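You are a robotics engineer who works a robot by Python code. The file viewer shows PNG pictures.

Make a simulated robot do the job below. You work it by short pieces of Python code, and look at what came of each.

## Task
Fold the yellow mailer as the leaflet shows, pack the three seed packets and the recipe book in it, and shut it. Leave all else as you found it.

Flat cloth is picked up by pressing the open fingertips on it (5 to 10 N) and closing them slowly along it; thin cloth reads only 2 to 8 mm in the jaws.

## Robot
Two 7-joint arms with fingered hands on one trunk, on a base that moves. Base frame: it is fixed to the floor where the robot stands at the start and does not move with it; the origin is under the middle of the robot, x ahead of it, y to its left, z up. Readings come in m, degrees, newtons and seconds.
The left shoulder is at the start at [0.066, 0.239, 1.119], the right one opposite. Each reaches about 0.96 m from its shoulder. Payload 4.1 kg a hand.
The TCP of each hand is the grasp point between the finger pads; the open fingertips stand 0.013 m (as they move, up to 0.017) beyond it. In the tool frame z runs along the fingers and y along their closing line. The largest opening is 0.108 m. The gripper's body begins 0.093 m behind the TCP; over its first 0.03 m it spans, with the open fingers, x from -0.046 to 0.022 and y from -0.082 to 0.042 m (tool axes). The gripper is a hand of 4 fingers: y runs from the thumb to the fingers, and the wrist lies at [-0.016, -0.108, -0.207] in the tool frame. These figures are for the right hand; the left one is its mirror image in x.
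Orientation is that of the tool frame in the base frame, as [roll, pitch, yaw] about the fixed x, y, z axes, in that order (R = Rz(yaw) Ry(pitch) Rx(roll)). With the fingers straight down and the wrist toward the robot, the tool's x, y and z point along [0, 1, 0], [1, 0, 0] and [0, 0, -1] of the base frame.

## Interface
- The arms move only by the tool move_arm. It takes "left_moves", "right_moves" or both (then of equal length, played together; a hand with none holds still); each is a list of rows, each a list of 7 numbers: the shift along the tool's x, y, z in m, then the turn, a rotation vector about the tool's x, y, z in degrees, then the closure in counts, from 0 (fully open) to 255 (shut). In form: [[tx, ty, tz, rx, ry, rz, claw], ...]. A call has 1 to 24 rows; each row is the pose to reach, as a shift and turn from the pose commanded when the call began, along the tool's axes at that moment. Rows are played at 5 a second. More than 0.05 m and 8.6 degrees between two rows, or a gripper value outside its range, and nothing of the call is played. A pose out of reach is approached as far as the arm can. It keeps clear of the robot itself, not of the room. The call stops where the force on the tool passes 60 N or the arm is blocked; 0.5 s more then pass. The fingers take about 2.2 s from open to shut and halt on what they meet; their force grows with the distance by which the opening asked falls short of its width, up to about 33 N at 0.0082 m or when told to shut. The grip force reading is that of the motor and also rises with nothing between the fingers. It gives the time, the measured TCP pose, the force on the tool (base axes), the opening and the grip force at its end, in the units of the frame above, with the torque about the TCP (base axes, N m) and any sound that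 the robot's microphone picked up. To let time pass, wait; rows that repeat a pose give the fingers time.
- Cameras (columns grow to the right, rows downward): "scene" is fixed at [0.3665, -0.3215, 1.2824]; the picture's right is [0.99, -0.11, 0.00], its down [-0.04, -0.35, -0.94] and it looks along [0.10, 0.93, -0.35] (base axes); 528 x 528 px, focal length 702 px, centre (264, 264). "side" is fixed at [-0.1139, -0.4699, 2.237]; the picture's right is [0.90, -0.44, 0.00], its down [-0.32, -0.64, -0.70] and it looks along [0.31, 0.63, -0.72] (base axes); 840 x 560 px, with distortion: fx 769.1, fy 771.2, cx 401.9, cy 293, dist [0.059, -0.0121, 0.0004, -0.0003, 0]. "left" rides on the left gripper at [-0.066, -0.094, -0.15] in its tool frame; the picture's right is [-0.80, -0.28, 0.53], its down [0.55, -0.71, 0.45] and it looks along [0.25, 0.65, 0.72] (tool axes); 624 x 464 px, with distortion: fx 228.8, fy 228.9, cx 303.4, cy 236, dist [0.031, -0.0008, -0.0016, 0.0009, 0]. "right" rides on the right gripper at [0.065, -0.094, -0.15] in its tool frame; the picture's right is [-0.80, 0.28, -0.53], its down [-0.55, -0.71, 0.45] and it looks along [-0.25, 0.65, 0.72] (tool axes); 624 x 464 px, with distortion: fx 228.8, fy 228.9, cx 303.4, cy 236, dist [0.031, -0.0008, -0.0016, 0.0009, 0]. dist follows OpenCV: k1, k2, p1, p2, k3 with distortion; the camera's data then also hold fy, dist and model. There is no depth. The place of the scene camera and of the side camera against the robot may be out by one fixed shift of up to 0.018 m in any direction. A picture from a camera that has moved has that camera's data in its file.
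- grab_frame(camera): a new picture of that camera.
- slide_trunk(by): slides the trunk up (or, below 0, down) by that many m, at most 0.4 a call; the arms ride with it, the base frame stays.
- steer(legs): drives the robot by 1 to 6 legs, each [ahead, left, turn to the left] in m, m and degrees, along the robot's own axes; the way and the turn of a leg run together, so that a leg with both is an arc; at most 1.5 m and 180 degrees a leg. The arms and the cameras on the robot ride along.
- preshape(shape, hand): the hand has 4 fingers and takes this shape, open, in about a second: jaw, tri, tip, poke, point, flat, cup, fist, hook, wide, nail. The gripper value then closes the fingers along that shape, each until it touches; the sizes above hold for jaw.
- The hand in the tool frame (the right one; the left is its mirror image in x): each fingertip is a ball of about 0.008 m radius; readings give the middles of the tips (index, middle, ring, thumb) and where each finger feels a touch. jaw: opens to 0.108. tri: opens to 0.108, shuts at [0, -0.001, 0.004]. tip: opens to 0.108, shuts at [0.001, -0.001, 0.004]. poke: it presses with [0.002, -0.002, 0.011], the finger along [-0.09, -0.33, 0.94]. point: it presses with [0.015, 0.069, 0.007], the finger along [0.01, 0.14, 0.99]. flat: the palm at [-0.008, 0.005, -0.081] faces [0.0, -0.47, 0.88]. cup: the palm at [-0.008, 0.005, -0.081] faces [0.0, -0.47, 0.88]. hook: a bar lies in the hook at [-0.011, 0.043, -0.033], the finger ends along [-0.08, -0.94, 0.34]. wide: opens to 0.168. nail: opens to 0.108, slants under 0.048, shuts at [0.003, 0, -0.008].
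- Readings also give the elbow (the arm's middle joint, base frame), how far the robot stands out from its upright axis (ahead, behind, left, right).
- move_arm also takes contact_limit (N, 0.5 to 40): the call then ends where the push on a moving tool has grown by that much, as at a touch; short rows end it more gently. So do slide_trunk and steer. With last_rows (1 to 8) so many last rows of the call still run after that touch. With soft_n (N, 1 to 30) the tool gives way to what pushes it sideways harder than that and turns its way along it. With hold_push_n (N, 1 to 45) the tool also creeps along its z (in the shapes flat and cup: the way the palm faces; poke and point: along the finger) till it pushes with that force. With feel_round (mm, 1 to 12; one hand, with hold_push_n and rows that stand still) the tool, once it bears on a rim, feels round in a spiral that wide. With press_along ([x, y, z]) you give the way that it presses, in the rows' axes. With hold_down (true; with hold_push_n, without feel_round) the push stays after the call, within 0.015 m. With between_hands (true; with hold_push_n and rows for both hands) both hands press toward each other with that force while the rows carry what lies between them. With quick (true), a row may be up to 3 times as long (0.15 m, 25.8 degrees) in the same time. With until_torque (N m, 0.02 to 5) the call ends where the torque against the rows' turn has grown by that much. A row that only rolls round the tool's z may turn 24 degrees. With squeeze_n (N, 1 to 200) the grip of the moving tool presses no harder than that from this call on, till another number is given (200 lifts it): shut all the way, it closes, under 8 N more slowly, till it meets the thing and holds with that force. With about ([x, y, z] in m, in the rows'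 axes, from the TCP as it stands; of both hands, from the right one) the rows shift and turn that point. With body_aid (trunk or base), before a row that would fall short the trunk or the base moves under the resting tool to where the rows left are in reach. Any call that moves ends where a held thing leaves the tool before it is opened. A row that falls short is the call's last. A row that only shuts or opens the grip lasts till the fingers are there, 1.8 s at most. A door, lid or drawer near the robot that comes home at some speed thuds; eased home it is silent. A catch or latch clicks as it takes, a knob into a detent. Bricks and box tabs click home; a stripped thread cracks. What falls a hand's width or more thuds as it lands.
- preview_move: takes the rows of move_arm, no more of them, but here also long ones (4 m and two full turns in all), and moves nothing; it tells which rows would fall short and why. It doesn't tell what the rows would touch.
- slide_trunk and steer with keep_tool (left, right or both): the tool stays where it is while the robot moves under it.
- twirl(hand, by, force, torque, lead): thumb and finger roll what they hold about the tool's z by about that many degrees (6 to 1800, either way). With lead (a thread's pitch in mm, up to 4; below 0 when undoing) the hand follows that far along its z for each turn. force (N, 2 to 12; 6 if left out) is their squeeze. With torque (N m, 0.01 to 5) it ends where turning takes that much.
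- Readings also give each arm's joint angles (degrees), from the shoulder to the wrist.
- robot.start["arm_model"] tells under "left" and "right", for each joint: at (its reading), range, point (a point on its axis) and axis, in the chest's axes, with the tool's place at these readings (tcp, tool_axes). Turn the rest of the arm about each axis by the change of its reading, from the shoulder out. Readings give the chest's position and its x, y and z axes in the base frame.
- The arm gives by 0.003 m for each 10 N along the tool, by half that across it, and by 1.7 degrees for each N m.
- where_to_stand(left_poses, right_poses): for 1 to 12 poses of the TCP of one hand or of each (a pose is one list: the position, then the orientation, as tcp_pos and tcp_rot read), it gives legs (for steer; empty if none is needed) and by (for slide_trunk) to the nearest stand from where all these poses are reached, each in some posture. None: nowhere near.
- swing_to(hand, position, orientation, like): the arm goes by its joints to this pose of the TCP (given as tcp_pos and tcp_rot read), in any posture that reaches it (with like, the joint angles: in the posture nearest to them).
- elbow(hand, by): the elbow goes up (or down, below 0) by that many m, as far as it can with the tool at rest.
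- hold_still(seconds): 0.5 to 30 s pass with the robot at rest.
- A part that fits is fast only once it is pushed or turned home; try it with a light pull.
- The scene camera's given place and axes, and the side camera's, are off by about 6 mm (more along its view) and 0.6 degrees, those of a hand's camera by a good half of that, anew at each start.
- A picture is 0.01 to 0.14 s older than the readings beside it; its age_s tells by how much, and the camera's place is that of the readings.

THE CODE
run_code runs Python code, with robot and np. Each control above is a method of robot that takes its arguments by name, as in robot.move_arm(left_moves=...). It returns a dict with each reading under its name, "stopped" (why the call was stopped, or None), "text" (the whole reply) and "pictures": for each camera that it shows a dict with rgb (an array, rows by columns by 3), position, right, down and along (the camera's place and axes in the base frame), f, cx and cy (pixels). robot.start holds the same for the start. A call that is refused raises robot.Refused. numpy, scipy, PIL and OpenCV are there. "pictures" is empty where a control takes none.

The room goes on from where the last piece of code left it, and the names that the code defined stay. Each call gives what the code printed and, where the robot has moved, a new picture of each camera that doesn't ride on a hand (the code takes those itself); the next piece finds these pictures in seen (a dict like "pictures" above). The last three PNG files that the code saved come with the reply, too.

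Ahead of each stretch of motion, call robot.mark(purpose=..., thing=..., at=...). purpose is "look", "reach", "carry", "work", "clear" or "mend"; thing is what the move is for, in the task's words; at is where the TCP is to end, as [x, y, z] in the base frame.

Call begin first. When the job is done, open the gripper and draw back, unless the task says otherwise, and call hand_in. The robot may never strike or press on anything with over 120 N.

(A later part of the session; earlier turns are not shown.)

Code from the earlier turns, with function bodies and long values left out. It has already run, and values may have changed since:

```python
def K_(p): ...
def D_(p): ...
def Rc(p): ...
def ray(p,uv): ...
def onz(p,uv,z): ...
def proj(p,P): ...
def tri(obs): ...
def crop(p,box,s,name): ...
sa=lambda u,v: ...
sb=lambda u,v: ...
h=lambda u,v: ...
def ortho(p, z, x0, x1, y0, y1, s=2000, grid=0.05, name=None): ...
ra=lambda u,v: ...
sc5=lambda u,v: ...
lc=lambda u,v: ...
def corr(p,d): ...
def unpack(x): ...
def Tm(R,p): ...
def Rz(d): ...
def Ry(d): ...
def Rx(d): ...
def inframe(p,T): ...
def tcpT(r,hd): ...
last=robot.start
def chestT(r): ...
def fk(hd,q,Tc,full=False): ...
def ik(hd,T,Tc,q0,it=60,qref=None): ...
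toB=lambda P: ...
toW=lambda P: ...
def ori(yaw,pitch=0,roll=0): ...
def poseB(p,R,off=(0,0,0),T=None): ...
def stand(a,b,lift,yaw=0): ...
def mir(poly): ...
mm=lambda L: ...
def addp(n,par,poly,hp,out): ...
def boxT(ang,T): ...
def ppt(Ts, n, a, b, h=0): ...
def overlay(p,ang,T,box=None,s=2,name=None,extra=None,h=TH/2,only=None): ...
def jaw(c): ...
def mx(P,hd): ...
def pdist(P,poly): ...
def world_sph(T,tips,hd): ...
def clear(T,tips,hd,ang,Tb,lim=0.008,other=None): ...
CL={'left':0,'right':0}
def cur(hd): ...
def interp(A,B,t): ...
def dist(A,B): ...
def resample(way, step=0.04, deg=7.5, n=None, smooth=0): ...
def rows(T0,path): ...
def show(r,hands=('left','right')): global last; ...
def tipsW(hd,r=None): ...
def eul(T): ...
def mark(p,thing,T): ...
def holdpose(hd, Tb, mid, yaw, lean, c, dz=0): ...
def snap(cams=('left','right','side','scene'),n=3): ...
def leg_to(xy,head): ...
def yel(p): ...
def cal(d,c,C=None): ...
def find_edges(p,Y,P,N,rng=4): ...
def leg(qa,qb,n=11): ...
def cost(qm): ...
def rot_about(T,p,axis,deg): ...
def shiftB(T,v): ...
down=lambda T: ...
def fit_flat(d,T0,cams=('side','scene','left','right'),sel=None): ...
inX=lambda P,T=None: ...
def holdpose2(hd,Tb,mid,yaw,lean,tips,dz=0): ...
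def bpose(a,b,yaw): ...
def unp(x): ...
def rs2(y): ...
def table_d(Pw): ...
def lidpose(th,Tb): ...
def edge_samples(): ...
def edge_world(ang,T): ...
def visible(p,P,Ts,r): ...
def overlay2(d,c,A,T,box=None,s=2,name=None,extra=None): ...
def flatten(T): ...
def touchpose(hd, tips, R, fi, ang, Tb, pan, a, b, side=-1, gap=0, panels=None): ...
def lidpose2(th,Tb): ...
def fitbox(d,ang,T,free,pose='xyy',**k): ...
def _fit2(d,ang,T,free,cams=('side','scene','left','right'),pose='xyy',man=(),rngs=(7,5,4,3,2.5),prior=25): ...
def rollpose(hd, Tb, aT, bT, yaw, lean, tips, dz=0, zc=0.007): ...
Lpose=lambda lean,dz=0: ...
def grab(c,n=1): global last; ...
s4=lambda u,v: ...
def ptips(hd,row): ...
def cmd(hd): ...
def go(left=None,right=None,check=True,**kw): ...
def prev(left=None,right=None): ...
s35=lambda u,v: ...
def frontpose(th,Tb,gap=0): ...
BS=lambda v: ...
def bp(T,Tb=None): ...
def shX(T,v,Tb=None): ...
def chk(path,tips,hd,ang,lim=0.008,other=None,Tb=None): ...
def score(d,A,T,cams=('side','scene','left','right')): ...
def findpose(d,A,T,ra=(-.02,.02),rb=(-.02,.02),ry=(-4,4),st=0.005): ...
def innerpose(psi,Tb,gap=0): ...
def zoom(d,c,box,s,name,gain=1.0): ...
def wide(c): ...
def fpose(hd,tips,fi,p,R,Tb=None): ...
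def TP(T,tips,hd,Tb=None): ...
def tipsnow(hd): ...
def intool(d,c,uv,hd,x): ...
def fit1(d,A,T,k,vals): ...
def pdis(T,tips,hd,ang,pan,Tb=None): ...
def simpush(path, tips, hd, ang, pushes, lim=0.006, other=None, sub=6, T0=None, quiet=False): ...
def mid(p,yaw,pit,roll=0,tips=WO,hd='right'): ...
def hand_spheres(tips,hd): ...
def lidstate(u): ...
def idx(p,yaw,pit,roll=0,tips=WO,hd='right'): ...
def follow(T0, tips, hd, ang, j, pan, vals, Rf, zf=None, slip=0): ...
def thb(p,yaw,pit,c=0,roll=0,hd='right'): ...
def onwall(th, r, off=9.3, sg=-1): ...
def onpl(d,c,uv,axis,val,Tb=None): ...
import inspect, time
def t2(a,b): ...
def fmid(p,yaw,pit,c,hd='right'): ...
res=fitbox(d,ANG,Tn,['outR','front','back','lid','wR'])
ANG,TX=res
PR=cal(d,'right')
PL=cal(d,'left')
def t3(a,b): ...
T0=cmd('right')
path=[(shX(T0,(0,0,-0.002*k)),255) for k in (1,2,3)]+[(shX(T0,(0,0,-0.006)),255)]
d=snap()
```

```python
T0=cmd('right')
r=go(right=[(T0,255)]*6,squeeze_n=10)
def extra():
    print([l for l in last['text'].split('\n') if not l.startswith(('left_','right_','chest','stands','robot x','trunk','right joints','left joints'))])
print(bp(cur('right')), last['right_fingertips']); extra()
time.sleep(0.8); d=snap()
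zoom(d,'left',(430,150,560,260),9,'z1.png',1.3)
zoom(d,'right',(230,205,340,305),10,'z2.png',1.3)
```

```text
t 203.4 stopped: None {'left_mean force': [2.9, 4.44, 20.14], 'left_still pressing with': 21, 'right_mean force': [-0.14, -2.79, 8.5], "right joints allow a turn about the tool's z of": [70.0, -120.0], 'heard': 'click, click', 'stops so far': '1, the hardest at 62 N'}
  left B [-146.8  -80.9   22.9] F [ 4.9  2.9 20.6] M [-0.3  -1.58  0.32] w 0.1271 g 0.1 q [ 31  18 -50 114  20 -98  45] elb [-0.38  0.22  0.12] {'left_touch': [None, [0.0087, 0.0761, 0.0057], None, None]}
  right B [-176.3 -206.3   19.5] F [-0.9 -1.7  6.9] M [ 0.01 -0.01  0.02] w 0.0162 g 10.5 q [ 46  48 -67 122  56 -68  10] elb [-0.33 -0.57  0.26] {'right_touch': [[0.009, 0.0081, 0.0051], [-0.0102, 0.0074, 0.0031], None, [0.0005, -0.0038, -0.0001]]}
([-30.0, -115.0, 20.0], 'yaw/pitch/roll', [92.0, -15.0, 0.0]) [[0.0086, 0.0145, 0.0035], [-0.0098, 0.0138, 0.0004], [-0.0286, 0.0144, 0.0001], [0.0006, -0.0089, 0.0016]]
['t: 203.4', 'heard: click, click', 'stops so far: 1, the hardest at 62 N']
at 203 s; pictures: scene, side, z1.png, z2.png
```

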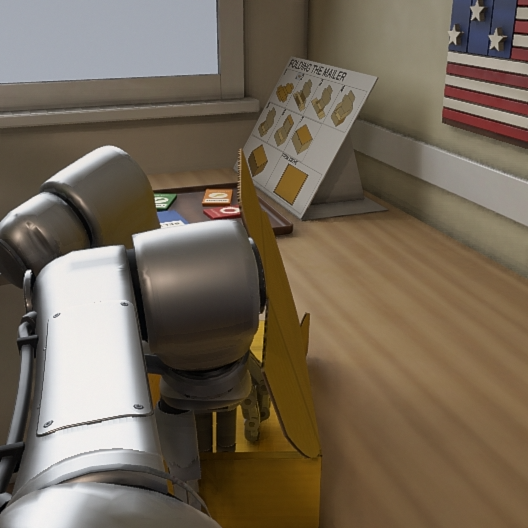

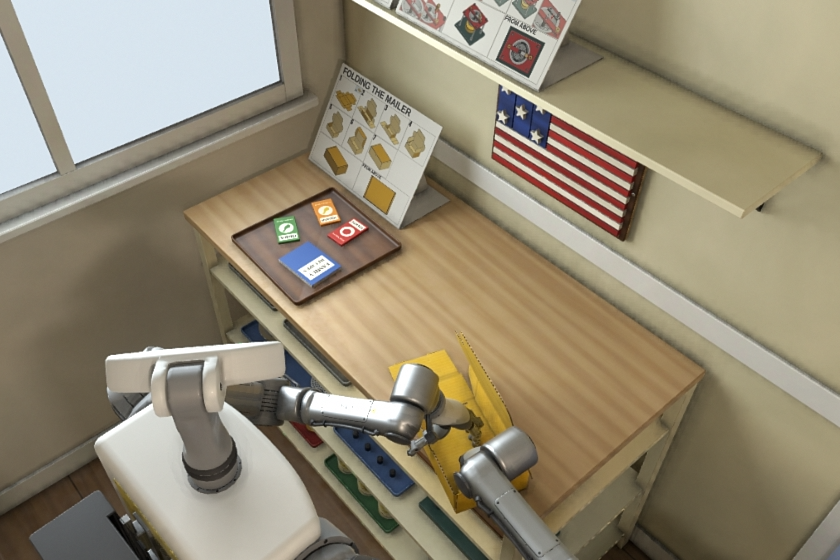

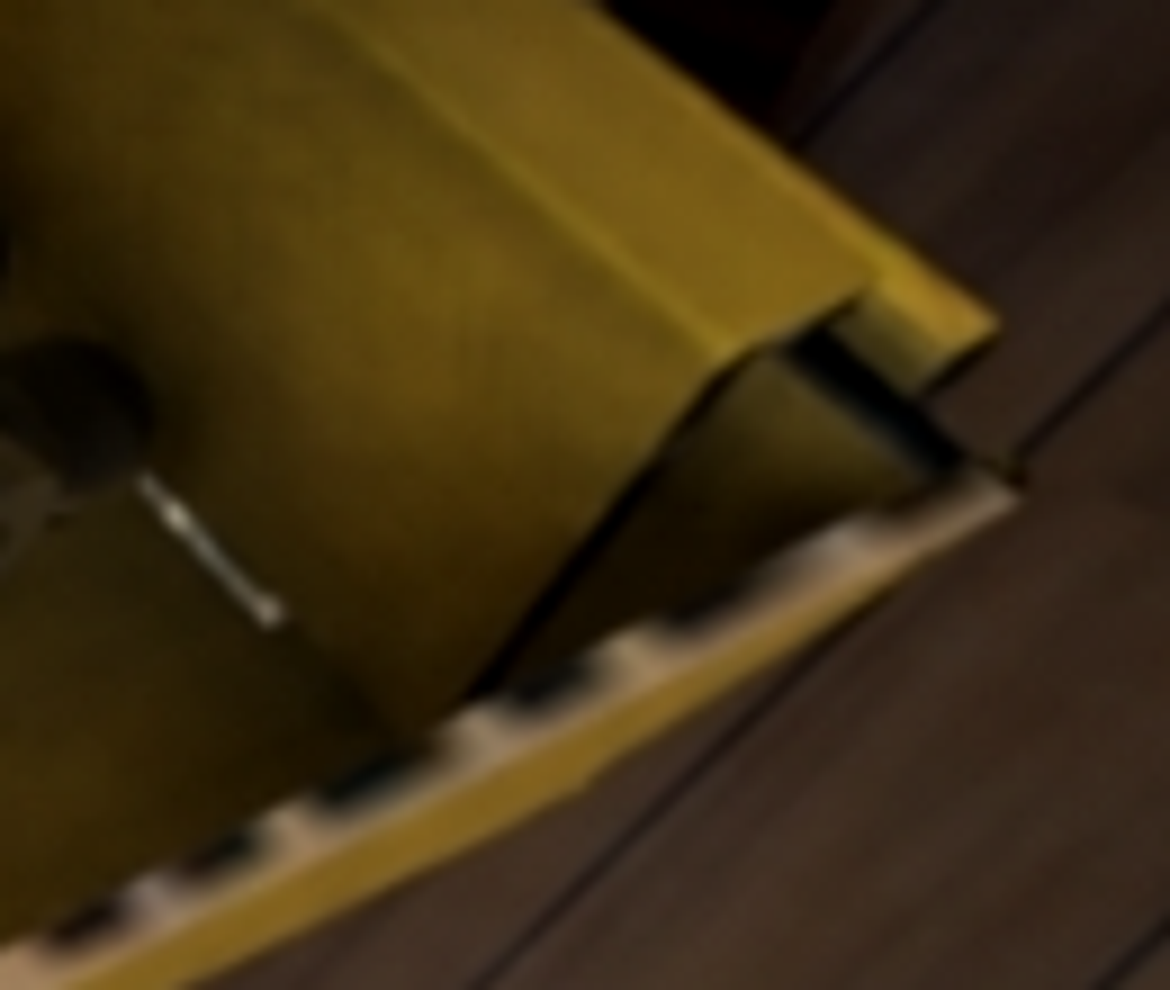

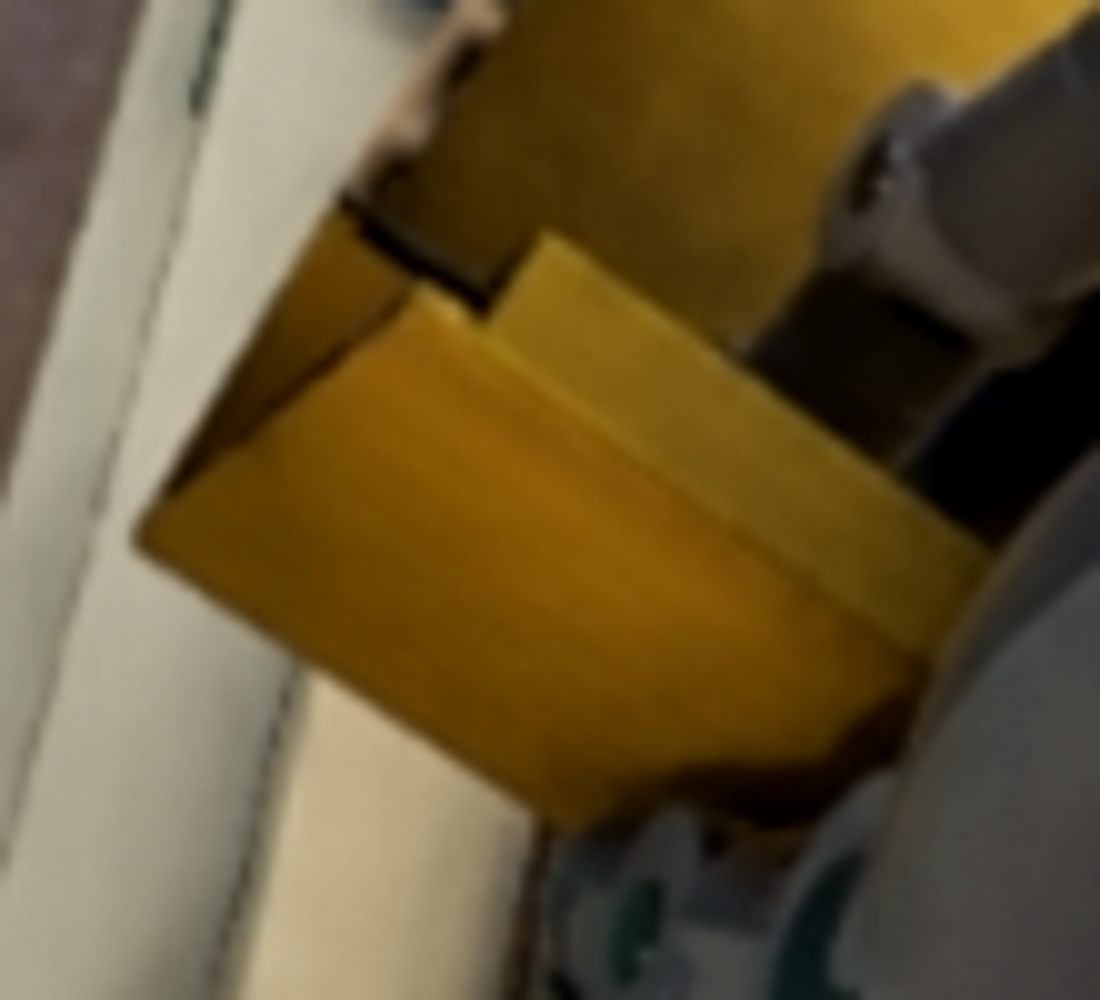

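```python
np.set_printoptions(precision=1,suppress=True,linewidth=180)
ANG.update(spR=88,inR=91,outR=91)
ANG,TX=fitbox(d,ANG,TX,['front','back','lid','wR','eBL','eFL','wL'])
for c in [0,40,61,100,130,160,190,220,255]: print(c, (wide(c)*1000).round(0).tolist())
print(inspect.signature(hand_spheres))
N,C,Rr=hand_spheres(wide(0),'left')
for n,c,rr in zip(N,C,Rr):
    if not n.startswith(('mid','rng')): print(n,(c*1000).round(0).tolist(),round(rr*1000),end=' | ')
print()
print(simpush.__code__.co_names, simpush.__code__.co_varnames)
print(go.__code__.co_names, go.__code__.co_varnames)
print(ori(0,0,10))
```

```text
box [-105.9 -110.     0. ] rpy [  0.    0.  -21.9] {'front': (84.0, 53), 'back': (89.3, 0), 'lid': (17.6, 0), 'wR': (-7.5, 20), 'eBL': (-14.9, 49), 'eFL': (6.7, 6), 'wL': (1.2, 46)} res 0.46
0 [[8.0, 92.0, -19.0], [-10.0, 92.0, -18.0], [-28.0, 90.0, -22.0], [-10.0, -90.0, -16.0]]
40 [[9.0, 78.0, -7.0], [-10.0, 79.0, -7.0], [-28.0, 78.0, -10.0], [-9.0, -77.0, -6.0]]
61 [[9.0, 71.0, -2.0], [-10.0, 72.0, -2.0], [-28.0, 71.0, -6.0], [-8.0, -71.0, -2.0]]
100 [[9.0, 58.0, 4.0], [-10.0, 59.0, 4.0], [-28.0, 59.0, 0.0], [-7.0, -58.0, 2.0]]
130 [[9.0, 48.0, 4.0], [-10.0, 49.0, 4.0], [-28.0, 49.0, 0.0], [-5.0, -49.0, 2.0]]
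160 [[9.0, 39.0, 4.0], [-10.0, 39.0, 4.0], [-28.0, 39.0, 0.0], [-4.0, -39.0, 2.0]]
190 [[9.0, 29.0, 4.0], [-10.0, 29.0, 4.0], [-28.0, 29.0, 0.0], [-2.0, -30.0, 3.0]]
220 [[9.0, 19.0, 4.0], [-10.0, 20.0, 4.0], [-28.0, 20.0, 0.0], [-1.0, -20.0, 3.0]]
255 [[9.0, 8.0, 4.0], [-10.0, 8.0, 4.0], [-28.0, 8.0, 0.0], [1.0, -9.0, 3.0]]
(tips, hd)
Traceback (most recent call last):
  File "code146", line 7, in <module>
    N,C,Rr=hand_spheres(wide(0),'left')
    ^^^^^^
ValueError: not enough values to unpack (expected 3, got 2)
at 203 s; pictures: none, as the robot has not moved
```

```python
o=hand_spheres(wide(0),'left'); print([np.array(x).shape for x in o])
N,C,Rr=world_sph(np.eye(4),wide(0),'left')
for n,c,rr in zip(N,C,Rr):
    if not n.startswith(('mid','rng')): print(n,(c*1000).round(0).astype(int).tolist(),round(rr*1000),end=' | ')
print()
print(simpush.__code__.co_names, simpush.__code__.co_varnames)
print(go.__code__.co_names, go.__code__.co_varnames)
np.set_printoptions(precision=2,suppress=True,linewidth=180)
print(ori(0,0,10))
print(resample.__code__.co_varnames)
```

```text
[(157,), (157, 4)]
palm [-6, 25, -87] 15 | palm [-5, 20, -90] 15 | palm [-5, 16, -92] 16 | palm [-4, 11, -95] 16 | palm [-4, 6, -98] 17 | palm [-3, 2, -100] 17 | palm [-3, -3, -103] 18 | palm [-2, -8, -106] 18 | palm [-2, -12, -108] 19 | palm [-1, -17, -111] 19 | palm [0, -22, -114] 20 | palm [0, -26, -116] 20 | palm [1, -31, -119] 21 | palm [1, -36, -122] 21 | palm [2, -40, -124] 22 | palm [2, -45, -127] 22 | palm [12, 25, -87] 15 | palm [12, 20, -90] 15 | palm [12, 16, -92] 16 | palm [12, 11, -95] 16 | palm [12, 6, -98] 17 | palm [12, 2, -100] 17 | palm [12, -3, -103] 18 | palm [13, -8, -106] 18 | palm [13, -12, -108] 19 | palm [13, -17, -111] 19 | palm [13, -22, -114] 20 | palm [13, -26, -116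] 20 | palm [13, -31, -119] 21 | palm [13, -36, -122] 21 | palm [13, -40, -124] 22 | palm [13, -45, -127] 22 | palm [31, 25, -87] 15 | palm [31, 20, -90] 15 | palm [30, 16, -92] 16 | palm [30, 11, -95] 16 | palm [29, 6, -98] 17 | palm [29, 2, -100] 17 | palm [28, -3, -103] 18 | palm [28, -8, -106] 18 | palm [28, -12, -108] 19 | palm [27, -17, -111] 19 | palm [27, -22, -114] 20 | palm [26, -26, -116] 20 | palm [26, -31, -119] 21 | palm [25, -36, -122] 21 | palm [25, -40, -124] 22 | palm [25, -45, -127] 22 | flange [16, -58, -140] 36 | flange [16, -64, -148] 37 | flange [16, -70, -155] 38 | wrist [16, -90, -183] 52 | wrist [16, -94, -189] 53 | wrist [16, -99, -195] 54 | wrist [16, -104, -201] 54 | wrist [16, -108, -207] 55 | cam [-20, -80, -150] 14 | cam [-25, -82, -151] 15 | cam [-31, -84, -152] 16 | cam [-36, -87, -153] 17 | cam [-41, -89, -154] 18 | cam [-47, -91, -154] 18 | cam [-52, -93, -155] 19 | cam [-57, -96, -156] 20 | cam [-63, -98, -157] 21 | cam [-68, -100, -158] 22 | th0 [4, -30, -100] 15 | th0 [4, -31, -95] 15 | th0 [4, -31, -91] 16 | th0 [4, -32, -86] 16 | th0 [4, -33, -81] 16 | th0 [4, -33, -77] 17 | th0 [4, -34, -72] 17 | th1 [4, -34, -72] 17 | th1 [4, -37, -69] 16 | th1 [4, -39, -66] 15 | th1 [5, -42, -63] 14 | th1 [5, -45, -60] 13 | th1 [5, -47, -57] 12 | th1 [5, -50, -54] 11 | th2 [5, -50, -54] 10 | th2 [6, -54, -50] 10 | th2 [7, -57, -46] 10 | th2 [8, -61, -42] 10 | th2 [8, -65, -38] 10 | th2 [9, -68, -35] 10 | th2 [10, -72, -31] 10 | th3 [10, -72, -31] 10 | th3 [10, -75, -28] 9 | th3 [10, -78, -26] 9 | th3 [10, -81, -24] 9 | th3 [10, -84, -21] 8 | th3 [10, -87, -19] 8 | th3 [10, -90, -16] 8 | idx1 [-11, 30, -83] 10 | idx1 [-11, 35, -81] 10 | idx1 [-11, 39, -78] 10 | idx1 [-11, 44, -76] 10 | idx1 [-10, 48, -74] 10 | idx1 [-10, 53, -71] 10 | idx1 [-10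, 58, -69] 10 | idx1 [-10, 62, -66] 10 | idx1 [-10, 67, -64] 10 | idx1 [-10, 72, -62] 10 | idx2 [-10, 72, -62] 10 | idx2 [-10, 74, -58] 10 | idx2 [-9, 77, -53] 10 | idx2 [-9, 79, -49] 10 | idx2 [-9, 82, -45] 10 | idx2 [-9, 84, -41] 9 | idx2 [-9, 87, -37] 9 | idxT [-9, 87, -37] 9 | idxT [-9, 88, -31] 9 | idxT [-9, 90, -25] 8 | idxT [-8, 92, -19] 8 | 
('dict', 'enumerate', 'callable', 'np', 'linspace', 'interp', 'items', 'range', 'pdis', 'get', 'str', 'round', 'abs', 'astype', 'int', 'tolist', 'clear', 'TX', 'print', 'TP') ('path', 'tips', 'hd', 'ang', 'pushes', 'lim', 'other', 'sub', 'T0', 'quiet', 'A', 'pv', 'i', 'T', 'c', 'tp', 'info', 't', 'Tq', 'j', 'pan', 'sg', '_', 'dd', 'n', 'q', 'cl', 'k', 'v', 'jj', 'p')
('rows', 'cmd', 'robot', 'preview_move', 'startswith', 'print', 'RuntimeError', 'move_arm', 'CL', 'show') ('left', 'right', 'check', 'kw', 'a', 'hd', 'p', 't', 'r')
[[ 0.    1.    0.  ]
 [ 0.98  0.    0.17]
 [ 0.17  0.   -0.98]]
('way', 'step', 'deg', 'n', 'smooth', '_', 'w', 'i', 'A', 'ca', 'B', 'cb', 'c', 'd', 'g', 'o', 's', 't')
at 203 s; pictures: none, as the robot has not moved
```

```python
np.set_printoptions(precision=1,suppress=True,linewidth=180)
ANG.update(eFL=0,back=88.5)
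def PX(p,yaw,pit=0,roll=0,Tb=None):
    Tb=TX if Tb is None else Tb
    return Tb@Tm(np.array(p)/1000.,ori(yaw,pit,roll)) if False else poseB(np.array(p)/1000.,ori(yaw,pit,roll),(0,0,0),Tb)
print(bp(PX((10,20,30),-30,5,-18)))
TX0=TX.copy()
DY=29
def TXk(t): return rot_about(TX0,TX0[:3,3],[0,0,1],DY*t)
TX1=TXk(1)
R0=cmd('right'); R0u=shX(R0,(0,0,0.002))
L0=cmd('left'); print(bp(L0),CL)
wayL=[(L0,61),(PX((-50,14,112),2,-13),61),(PX((-45,60,122),-3,-8,-3),70),(PX((-30,170,118),-18,0,-12),90),(PX((10,240,85),-30,0,-18),100)]
pL=resample(wayL,0.03,6,n=14,smooth=1)
ts=np.clip((np.arange(len(pL))-3)/(len(pL)-4),0,1); ts=ts*ts*(3-2*ts)
pathL=[];pathR=[]
for (T,c),t in zip(pL,ts):
    M=TXk(t)@np.linalg.inv(TX0)
    pathL.append((M@T,c)); pathR.append((M@R0u,255))
    print(bp(T),round(c),round(t*DY),clear(T,wide(c),'left',ANG,TX0,0.02))
print(prev(left=pathL,right=pathR))
```

```text
([10.0, 20.0, 30.0], 'yaw/pitch/roll', [-30.0, 5.0, -18.0])
([-53.0, 11.0, 12.0], 'yaw/pitch/roll', [1.0, -16.0, 0.0]) {'left': 61, 'right': 255}
([-52.0, 12.0, 36.0], 'yaw/pitch/roll', [1.0, -15.0, 0.0]) 61 0 {'base': 'midT:11', 'front': 'th2:13', 'table': 'midT:13'}
([-51.0, 12.0, 60.0], 'yaw/pitch/roll', [1.0, -14.0, 0.0]) 61 0 {}
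([-51.0, 13.0, 84.0], 'yaw/pitch/roll', [2.0, -14.0, 0.0]) 61 0 {'lid': 'mid1:18'}
([-49.0, 22.0, 106.0], 'yaw/pitch/roll', [1.0, -12.0, -1.0]) 63 0 {'lid': 'mid1:11'}
([-47.0, 40.0, 118.0], 'yaw/pitch/roll', [-1.0, -10.0, -2.0]) 66 1 {'lid': 'mid1:7'}
([-44.0, 64.0, 120.0], 'yaw/pitch/roll', [-4.0, -8.0, -4.0]) 71 3 {'lid': 'mid1:5', 'wL': 'rng1:13'}
([-41.0, 88.0, 121.0], 'yaw/pitch/roll', [-7.0, -6.0, -5.0]) 75 6 {'lid': 'mid1:3', 'wL': 'rng1:5'}
([-38.0, 112.0, 120.0], 'yaw/pitch/roll', [-10.0, -5.0, -8.0]) 79 10 {'lid': 'mid1:3', 'wL': 'mid1:1'}
([-35.0, 136.0, 119.0], 'yaw/pitch/roll', [-13.0, -3.0, -9.0]) 84 14 {'lid': 'mid1:19', 'wL': 'rng1:-1'}
([-29.0, 158.0, 116.0], 'yaw/pitch/roll', [-17.0, -2.0, -11.0]) 88 19 {'wL': 'mid1:-5'}
([-22.0, 181.0, 111.0], 'yaw/pitch/roll', [-20.0, -0.0, -13.0]) 91 23 {'wL': 'mid1:-6'}
([-12.0, 201.0, 103.0], 'yaw/pitch/roll', [-23.0, -0.0, -15.0]) 94 26 {'wL': 'idx1:7'}
([-1.0, 221.0, 94.0], 'yaw/pitch/roll', [-27.0, -0.0, -16.0]) 97 28 {'wL': 'idx2:15'}
([10.0, 240.0, 85.0], 'yaw/pitch/roll', [-30.0, -0.0, -18.0]) 100 29 {}
every row is in reach
True
at 203 s; pictures: scene, side
```

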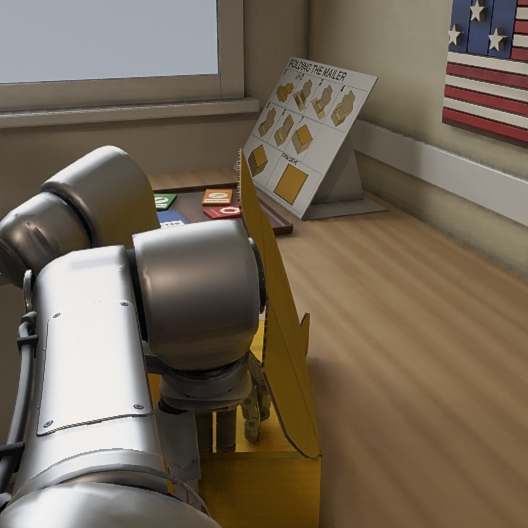

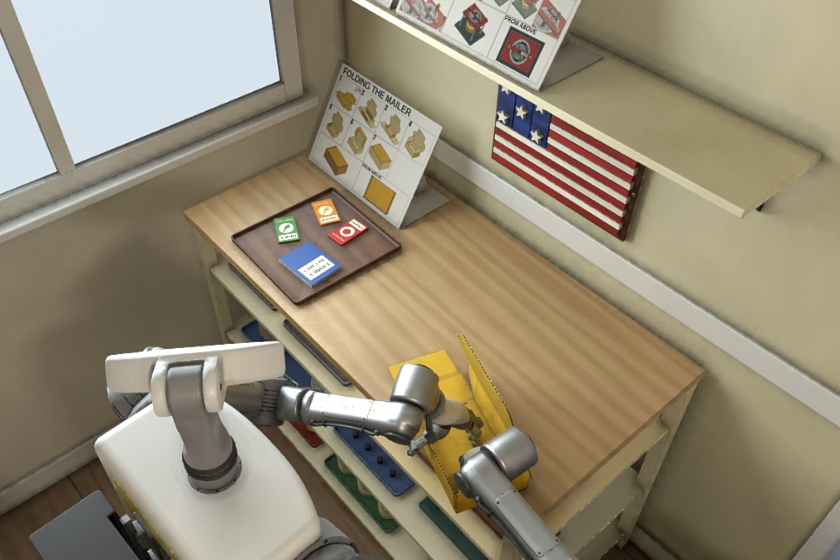

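```python
wayL=[(L0,61),(PX((-62,14,100),2,-12),65),(PX((-85,60,118),-3,-4,-3),80),(PX((-72,180,115),-18,0,-12),95),(PX((-15,250,85),-30,0,-18),100)]
pL=resample(wayL,0.03,6,n=14,smooth=1)
pathL=[];pathR=[]
for (T,c),t in zip(pL,ts):
    M=TXk(t)@np.linalg.inv(TX0)
    pathL.append((M@T,c)); pathR.append((M@R0u,255))
    print(bp(T)[0],round(c),round(t*DY),clear(T,wide(c),'left',ANG,TX0,0.025))
# ear sweep
def pI(p,yaw,c,roll=0,pit=0,Tb=None,fi=0):  # left index tip at p (mm)
    return (fpose('left',wide(c),fi,np.array(p)/1000.,ori(yaw,pit,roll),Tb),c)
def eb(phi,r): 
    f=np.radians(phi); return np.array([76.8-r*np.sin(f)+9.5*np.cos(f),114.8+r*np.cos(f)+9.5*np.sin(f)])
def ef(phi,r):
    f=np.radians(phi); return np.array([-(79.8-r*np.sin(f)+9.5*np.cos(f)),114.8+r*np.cos(f)+9.5*np.sin(f)])
from scipy.optimize import least_squares
def two(pi,pt,z,roll=0,pit=0,Tb=None):
    def f(x):
        T,c=pI((*pi,z),x[0],float(np.clip(x[1],0,255)),roll,pit,Tb)
        w=(np.linalg.inv(TX if Tb is None else Tb)@T@np.r_[mx(wide(c),'left')[3] if False else wide(c)[3]*np.array([-1,1,1]),1])[:2]*1000
        return w-pt
    s=least_squares(f,[0,130],bounds=([-80,0],[80,255]),diff_step=None,x_scale=[1,5])
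    return pI((*pi,z),s.x[0],s.x[1],roll,pit,Tb)
def earway(Tb):
    z=32
    W=[pI((112,212,45),-34,100,-18,Tb=Tb),pI((110,172,z),-34,100,-18,Tb=Tb)]
    for ph,r_,yw,c,ro in [(0,52,-34,100,-18),(25,53,-34,95,-16),(50,55,-33,85,-12),(72,57,-29,70,-8),(88,58,-22,61,-4)]:
        W.append(pI((*eb(ph,r_),z),yw,c,ro,Tb=Tb))
    W.append(two(eb(92,58),ef(-25,58),z,0,Tb=Tb))
    for pb,pf in [(93,0),(94,25),(96,50),(100,72),(108,92),(120,108),(135,125),(148,142),(158,155)]:
        W.append(two(eb(pb,58),ef(pf,55 if pf<130 else 50),z,0,Tb=Tb))
    return W
W=earway(TX0)
for T,c in W: print(bp(T),round(c))
```

```text
[-55.0, 12.0, 37.0] 62 0 {'base': 'midT:12', 'front': 'th2:15', 'table': 'midT:14'}
[-58.0, 13.0, 62.0] 63 0 {}
[-62.0, 17.0, 85.0] 65 0 {}
[-69.0, 28.0, 106.0] 70 0 {}
[-79.0, 49.0, 114.0] 76 1 {}
[-81.0, 74.0, 116.0] 81 3 {}
[-81.0, 99.0, 117.0] 85 6 {}
[-78.0, 123.0, 116.0] 88 10 {}
[-75.0, 148.0, 116.0] 91 14 {}
[-67.0, 171.0, 112.0] 93 19 {}
[-59.0, 194.0, 108.0] 96 23 {}
[-45.0, 213.0, 101.0] 97 26 {}
[-30.0, 232.0, 93.0] 99 28 {}
[-15.0, 250.0, 85.0] 100 29 {}
([69.0, 253.0, 46.0], 'yaw/pitch/roll', [-34.0, -0.0, -18.0]) 100
([67.0, 213.0, 33.0], 'yaw/pitch/roll', [-34.0, -0.0, -18.0]) 100
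([44.0, 207.0, 33.0], 'yaw/pitch/roll', [-34.0, -0.0, -18.0]) 100
([19.0, 208.0, 33.0], 'yaw/pitch/roll', [-34.0, -0.0, -16.0]) 95
([-7.0, 200.0, 33.0], 'yaw/pitch/roll', [-33.0, -0.0, -12.0]) 85
([-30.0, 182.0, 31.0], 'yaw/pitch/roll', [-29.0, -0.0, -8.0]) 70
([-43.0, 161.0, 29.0], 'yaw/pitch/roll', [-22.0, 0.0, -4.0]) 61
([-47.0, 143.0, 32.0], 'yaw/pitch/roll', [-10.0, -0.0, 0.0]) 69
([-35.0, 147.0, 36.0], 'yaw/pitch/roll', [-17.0, -0.0, 0.0]) 99
([-23.0, 146.0, 36.0], 'yaw/pitch/roll', [-22.0, -0.0, 0.0]) 132
([-11.0, 140.0, 36.0], 'yaw/pitch/roll', [-23.0, -0.0, 0.0]) 169
([-5.0, 131.0, 36.0], 'yaw/pitch/roll', [-18.0, -0.0, 0.0]) 197
([-2.0, 118.0, 36.0], 'yaw/pitch/roll', [-8.0, -0.0, 0.0]) 211
([-1.0, 104.0, 36.0], 'yaw/pitch/roll', [-3.0, -0.0, 0.0]) 208
([0.0, 89.0, 36.0], 'yaw/pitch/roll', [1.0, -0.0, 0.0]) 191
([-2.0, 79.0, 36.0], 'yaw/pitch/roll', [2.0, -0.0, 0.0]) 158
([-2.0, 71.0, 36.0], 'yaw/pitch/roll', [3.0, -0.0, 0.0]) 132
at 203 s; pictures: none, as the robot has not moved
```

```python
pe=resample(W,0.02,6,n=24)
A_=simpush(pe,wide,'left',dict(ANG),{'eBL':('eBL',1),'eFL':('eFL',1)},lim=0.01,T0=W[0][0])
def pM(p,yaw,c,pit=0,roll=0,Tb=None): return pI(p,yaw,c,roll,pit,Tb,fi=1)
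def flapway(Tb):
    W=[pM((-100,295,-20),-50,0,45,Tb=Tb),pM((-52,243,-22),-50,0,45,Tb=Tb)]
    for th,r_,a,yw,pit,c in [(5,128,-52,-50,45,0),(25,128,-50,-53,44,10),(45,128,-45,-60,42,40),(65,127,-38,-70,38,80),(85.5,125,-32,-80,35,100)]:
        t=np.radians(th); W.append(pM((a,118.3+r_*np.cos(t),-1.5+r_*np.sin(t)),yw,c,pit,Tb=Tb))
    for ps,s,yw,pit in [(30,52,-85,32),(60,53,-88,27),(90,54,-90,18),(120,55,-90,5),(145,58,-90,-7)]:
        t=np.radians(ps); W.append(pM((-28,117-s*np.sin(t)+9.5*np.cos(t),72+s*np.cos(t)+9.5*np.sin(t)),yw,100,pit,Tb=Tb))
    W.append(pM((-28,80,11),-90,140,-15,Tb=Tb))
    return W
F1=flapway(TX1); E1=earway(TX1)
print(prev(left=[pathL[3],pathL[8],pathL[-1]]+E1[::3]+[E1[-1],E1[11]]+F1[:2]+F1[3::2]+[F1[-1]],right=[pathR[3],pathR[8]]+[pathR[-1]]*(1+len(E1[::3])+2+2+len(F1[3::2])+1)))
```

```text
0 [122.0, 211.0, 34.0] {'eBL': -15, 'eFL': 0} {} {'eBL': 'idxT:10'}
1 [121.0, 196.0, 29.0] {'eBL': -15, 'eFL': 0} {} {'eBL': 'idxT:6'}
2 [116.0, 185.0, 26.0] {'eBL': -15, 'eFL': 0} {} {'eBL': 'idxT:3'}
3 [100.0, 182.0, 26.0] {'eBL': -3, 'eFL': 0} {'eBL': ('idxT', [110, 168])} {}
4 [85.0, 181.0, 26.0] {'eBL': 14, 'eFL': 0} {'eBL': ('idxT', [109, 166])} {}
5 [71.0, 180.0, 27.0] {'eBL': 29, 'eFL': 0} {'eBL': ('idxT', [109, 168])} {}
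6 [58.0, 175.0, 27.0] {'eBL': 44, 'eFL': 0} {'eBL': ('idxT', [108, 169])} {}
7 [47.0, 168.0, 28.0] {'eBL': 57, 'eFL': 0} {'eBL': ('idxT', [108, 170])} {}
8 [38.0, 160.0, 29.0] {'eBL': 69, 'eFL': 0} {'eBL': ('idxT', [108, 171])} {}
9 [32.0, 151.0, 30.0] {'eBL': 79, 'eFL': 0} {'eBL': ('idxT', [108, 172])} {}
10 [27.0, 143.0, 30.0] {'eBL': 88, 'eFL': 0} {'eBL': ('idxT', [108, 173])} {'eFL': 'th2:8'}
11 [26.0, 142.0, 31.0] {'eBL': 90, 'eFL': 0} {'eBL': ('idx2', [125, 174])} {'eFL': 'th2:7'}
12 [24.0, 141.0, 31.0] {'eBL': 92, 'eFL': 0} {'eBL': ('idx2', [125, 174])} {'eFL': 'th2:7'}
13 [23.0, 140.0, 31.0] {'eBL': 94, 'eFL': 0} {'eBL': ('idx2', [134, 177])} {'eFL': 'th2:3'}
14 [25.0, 139.0, 32.0] {'eBL': 95, 'eFL': 12} {'eFL': ('th2', [149, 167]), 'eBL': ('idx2', [140, 176])} {}
15 [26.0, 137.0, 32.0] {'eBL': 99, 'eFL': 31} {'eFL': ('th2', [146, 171]), 'eBL': ('idx2', [145, 168])} {}
16 [26.0, 136.0, 32.0] {'eBL': 105, 'eFL': 48} {'eFL': ('th3', [107, 170]), 'eBL': ('idx2', [148, 163])} {}
17 [24.0, 133.0, 32.0] {'eBL': 112, 'eFL': 69} {'eFL': ('th3', [106, 169]), 'eBL': ('idx2', [147, 159])} {'wL': 'rng1:10'}
18 [23.0, 129.0, 32.0] {'eBL': 117, 'eFL': 81} {'eFL': ('th3', [105, 169]), 'eBL': ('idx2', [146, 157])} {}
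19 [22.0, 125.0, 32.0] {'eBL': 122, 'eFL': 91} {'eFL': ('th3', [105, 169]), 'eBL': ('idx2', [146, 156])} {}
20 [23.0, 115.0, 32.0] {'eBL': 133, 'eFL': 108} {'eBL': ('idx2', [146, 157]), 'eFL': ('th2', [125, 161])} {}
21 [28.0, 102.0, 32.0] {'eBL': 148, 'eFL': 128} {'eBL': ('idx2', [147, 161]), 'eFL': ('th2', [126, 163])} {'back': 'mid1:10', 'lid': 'mid1:8', 'wL': 'mid1:9'}
22 [36.0, 91.0, 32.0] {'eBL': 161, 'eFL': 145} {'eBL': ('mid2', [149, 142]), 'eFL': ('th2', [127, 161])} {'back': 'mid1:7', 'lid': 'mid1:4', 'wL': 'rng1:7'}
23 [46.0, 84.0, 32.0] {'eBL': 170, 'eFL': 160} {'eBL': ('mid2', [147, 142]), 'eFL': ('th2', [129, 163])} {'back': 'mid2:5', 'lid': 'mid1:0', 'wL': 'rng1:4'}
every row is in reach
True
at 203 s; pictures: scene, side
```

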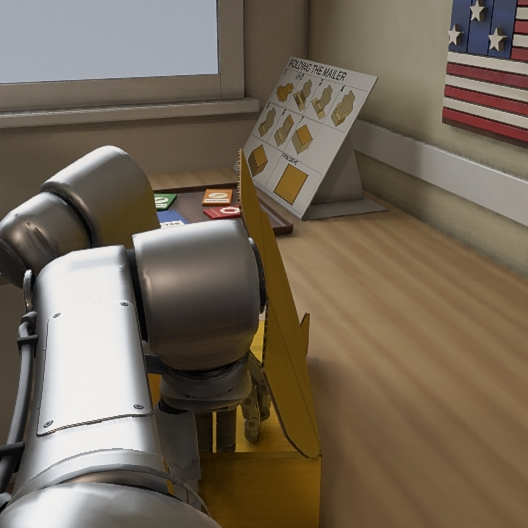

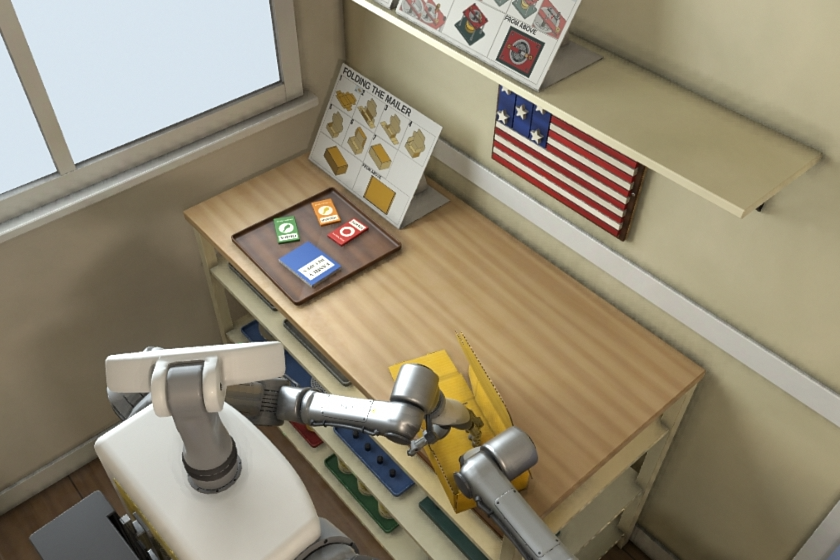

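```python
mark('carry','yellow mailer: turn it so its left side is at hand',pathR[-1][0])
r=go(left=pathL,right=pathR,squeeze_n=25)
extra()
time.sleep(0.8); d=snap()
TX=findpose(d,ANG,TX1,ra=(-0.01,0.01),rb=(-0.01,0.01),ry=(-6,3),st=0.005)
ANG,TX=fitbox(d,ANG,TX,['front','back','lid','wR','eBL','eFL','wL'])
for c in ['left','right','side']:
    overlay2(d,c,ANG,TX,s=2,name=f'o_{c}.png')
```

```text
t 207.5 stopped: None {"left joints allow a turn about the tool's z of": [210.0, -60.0], "right joints allow a turn about the tool's z of": [160.0, -170.0], 'stops so far': '1, the hardest at 62 N'}
  left B [-153.4  133.5   84. ] F [ 0.2  0.4 -0.2] M [ 0.1 -0.   0. ] w 0.1013 g 0.1 q [  9  40 -12 129  52 -79  24] elb [-0.5  0.4  0.1] {}
  right B [-120.8 -226.3   18.7] F [-0.4  0.7  2.6] M [ 0.2  0.  -0.1] w 0.0132 g 25.3 q [ 55  47 -68 109  79 -66 -31] elb [-0.3 -0.6  0.3] {'right_touch': [[0.01, 0.0094, 0.0042], [-0.0064, 0.0083, 0.006], [-0.0256, 0.0038, 0.0], [0.0006, -0.0021, 0.0001]]}
['t: 207.5', 'stops so far: 1, the hardest at 62 N']
[(np.float64(61.0), 5, 0, np.float64(-4.5)), (np.float64(59.4), 5, -5, np.float64(-4.5)), (np.float64(59.1), 10, 0, np.float64(-3.0)), (np.float64(57.3), 10, -5, np.float64(-3.0))]
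box [ -98.5 -108.6    0. ] rpy [0.  0.  2.5] {'front': (83.3, 72), 'back': (87.8, 0), 'lid': (21.1, 0), 'wR': (11.3, 14), 'eBL': (-13.0, 69), 'eFL': (-1.4, 75), 'wL': (0.7, 83)} res 0.52
at 207 s; pictures: scene, side, o_left.png, o_right.png, o_side.png
```

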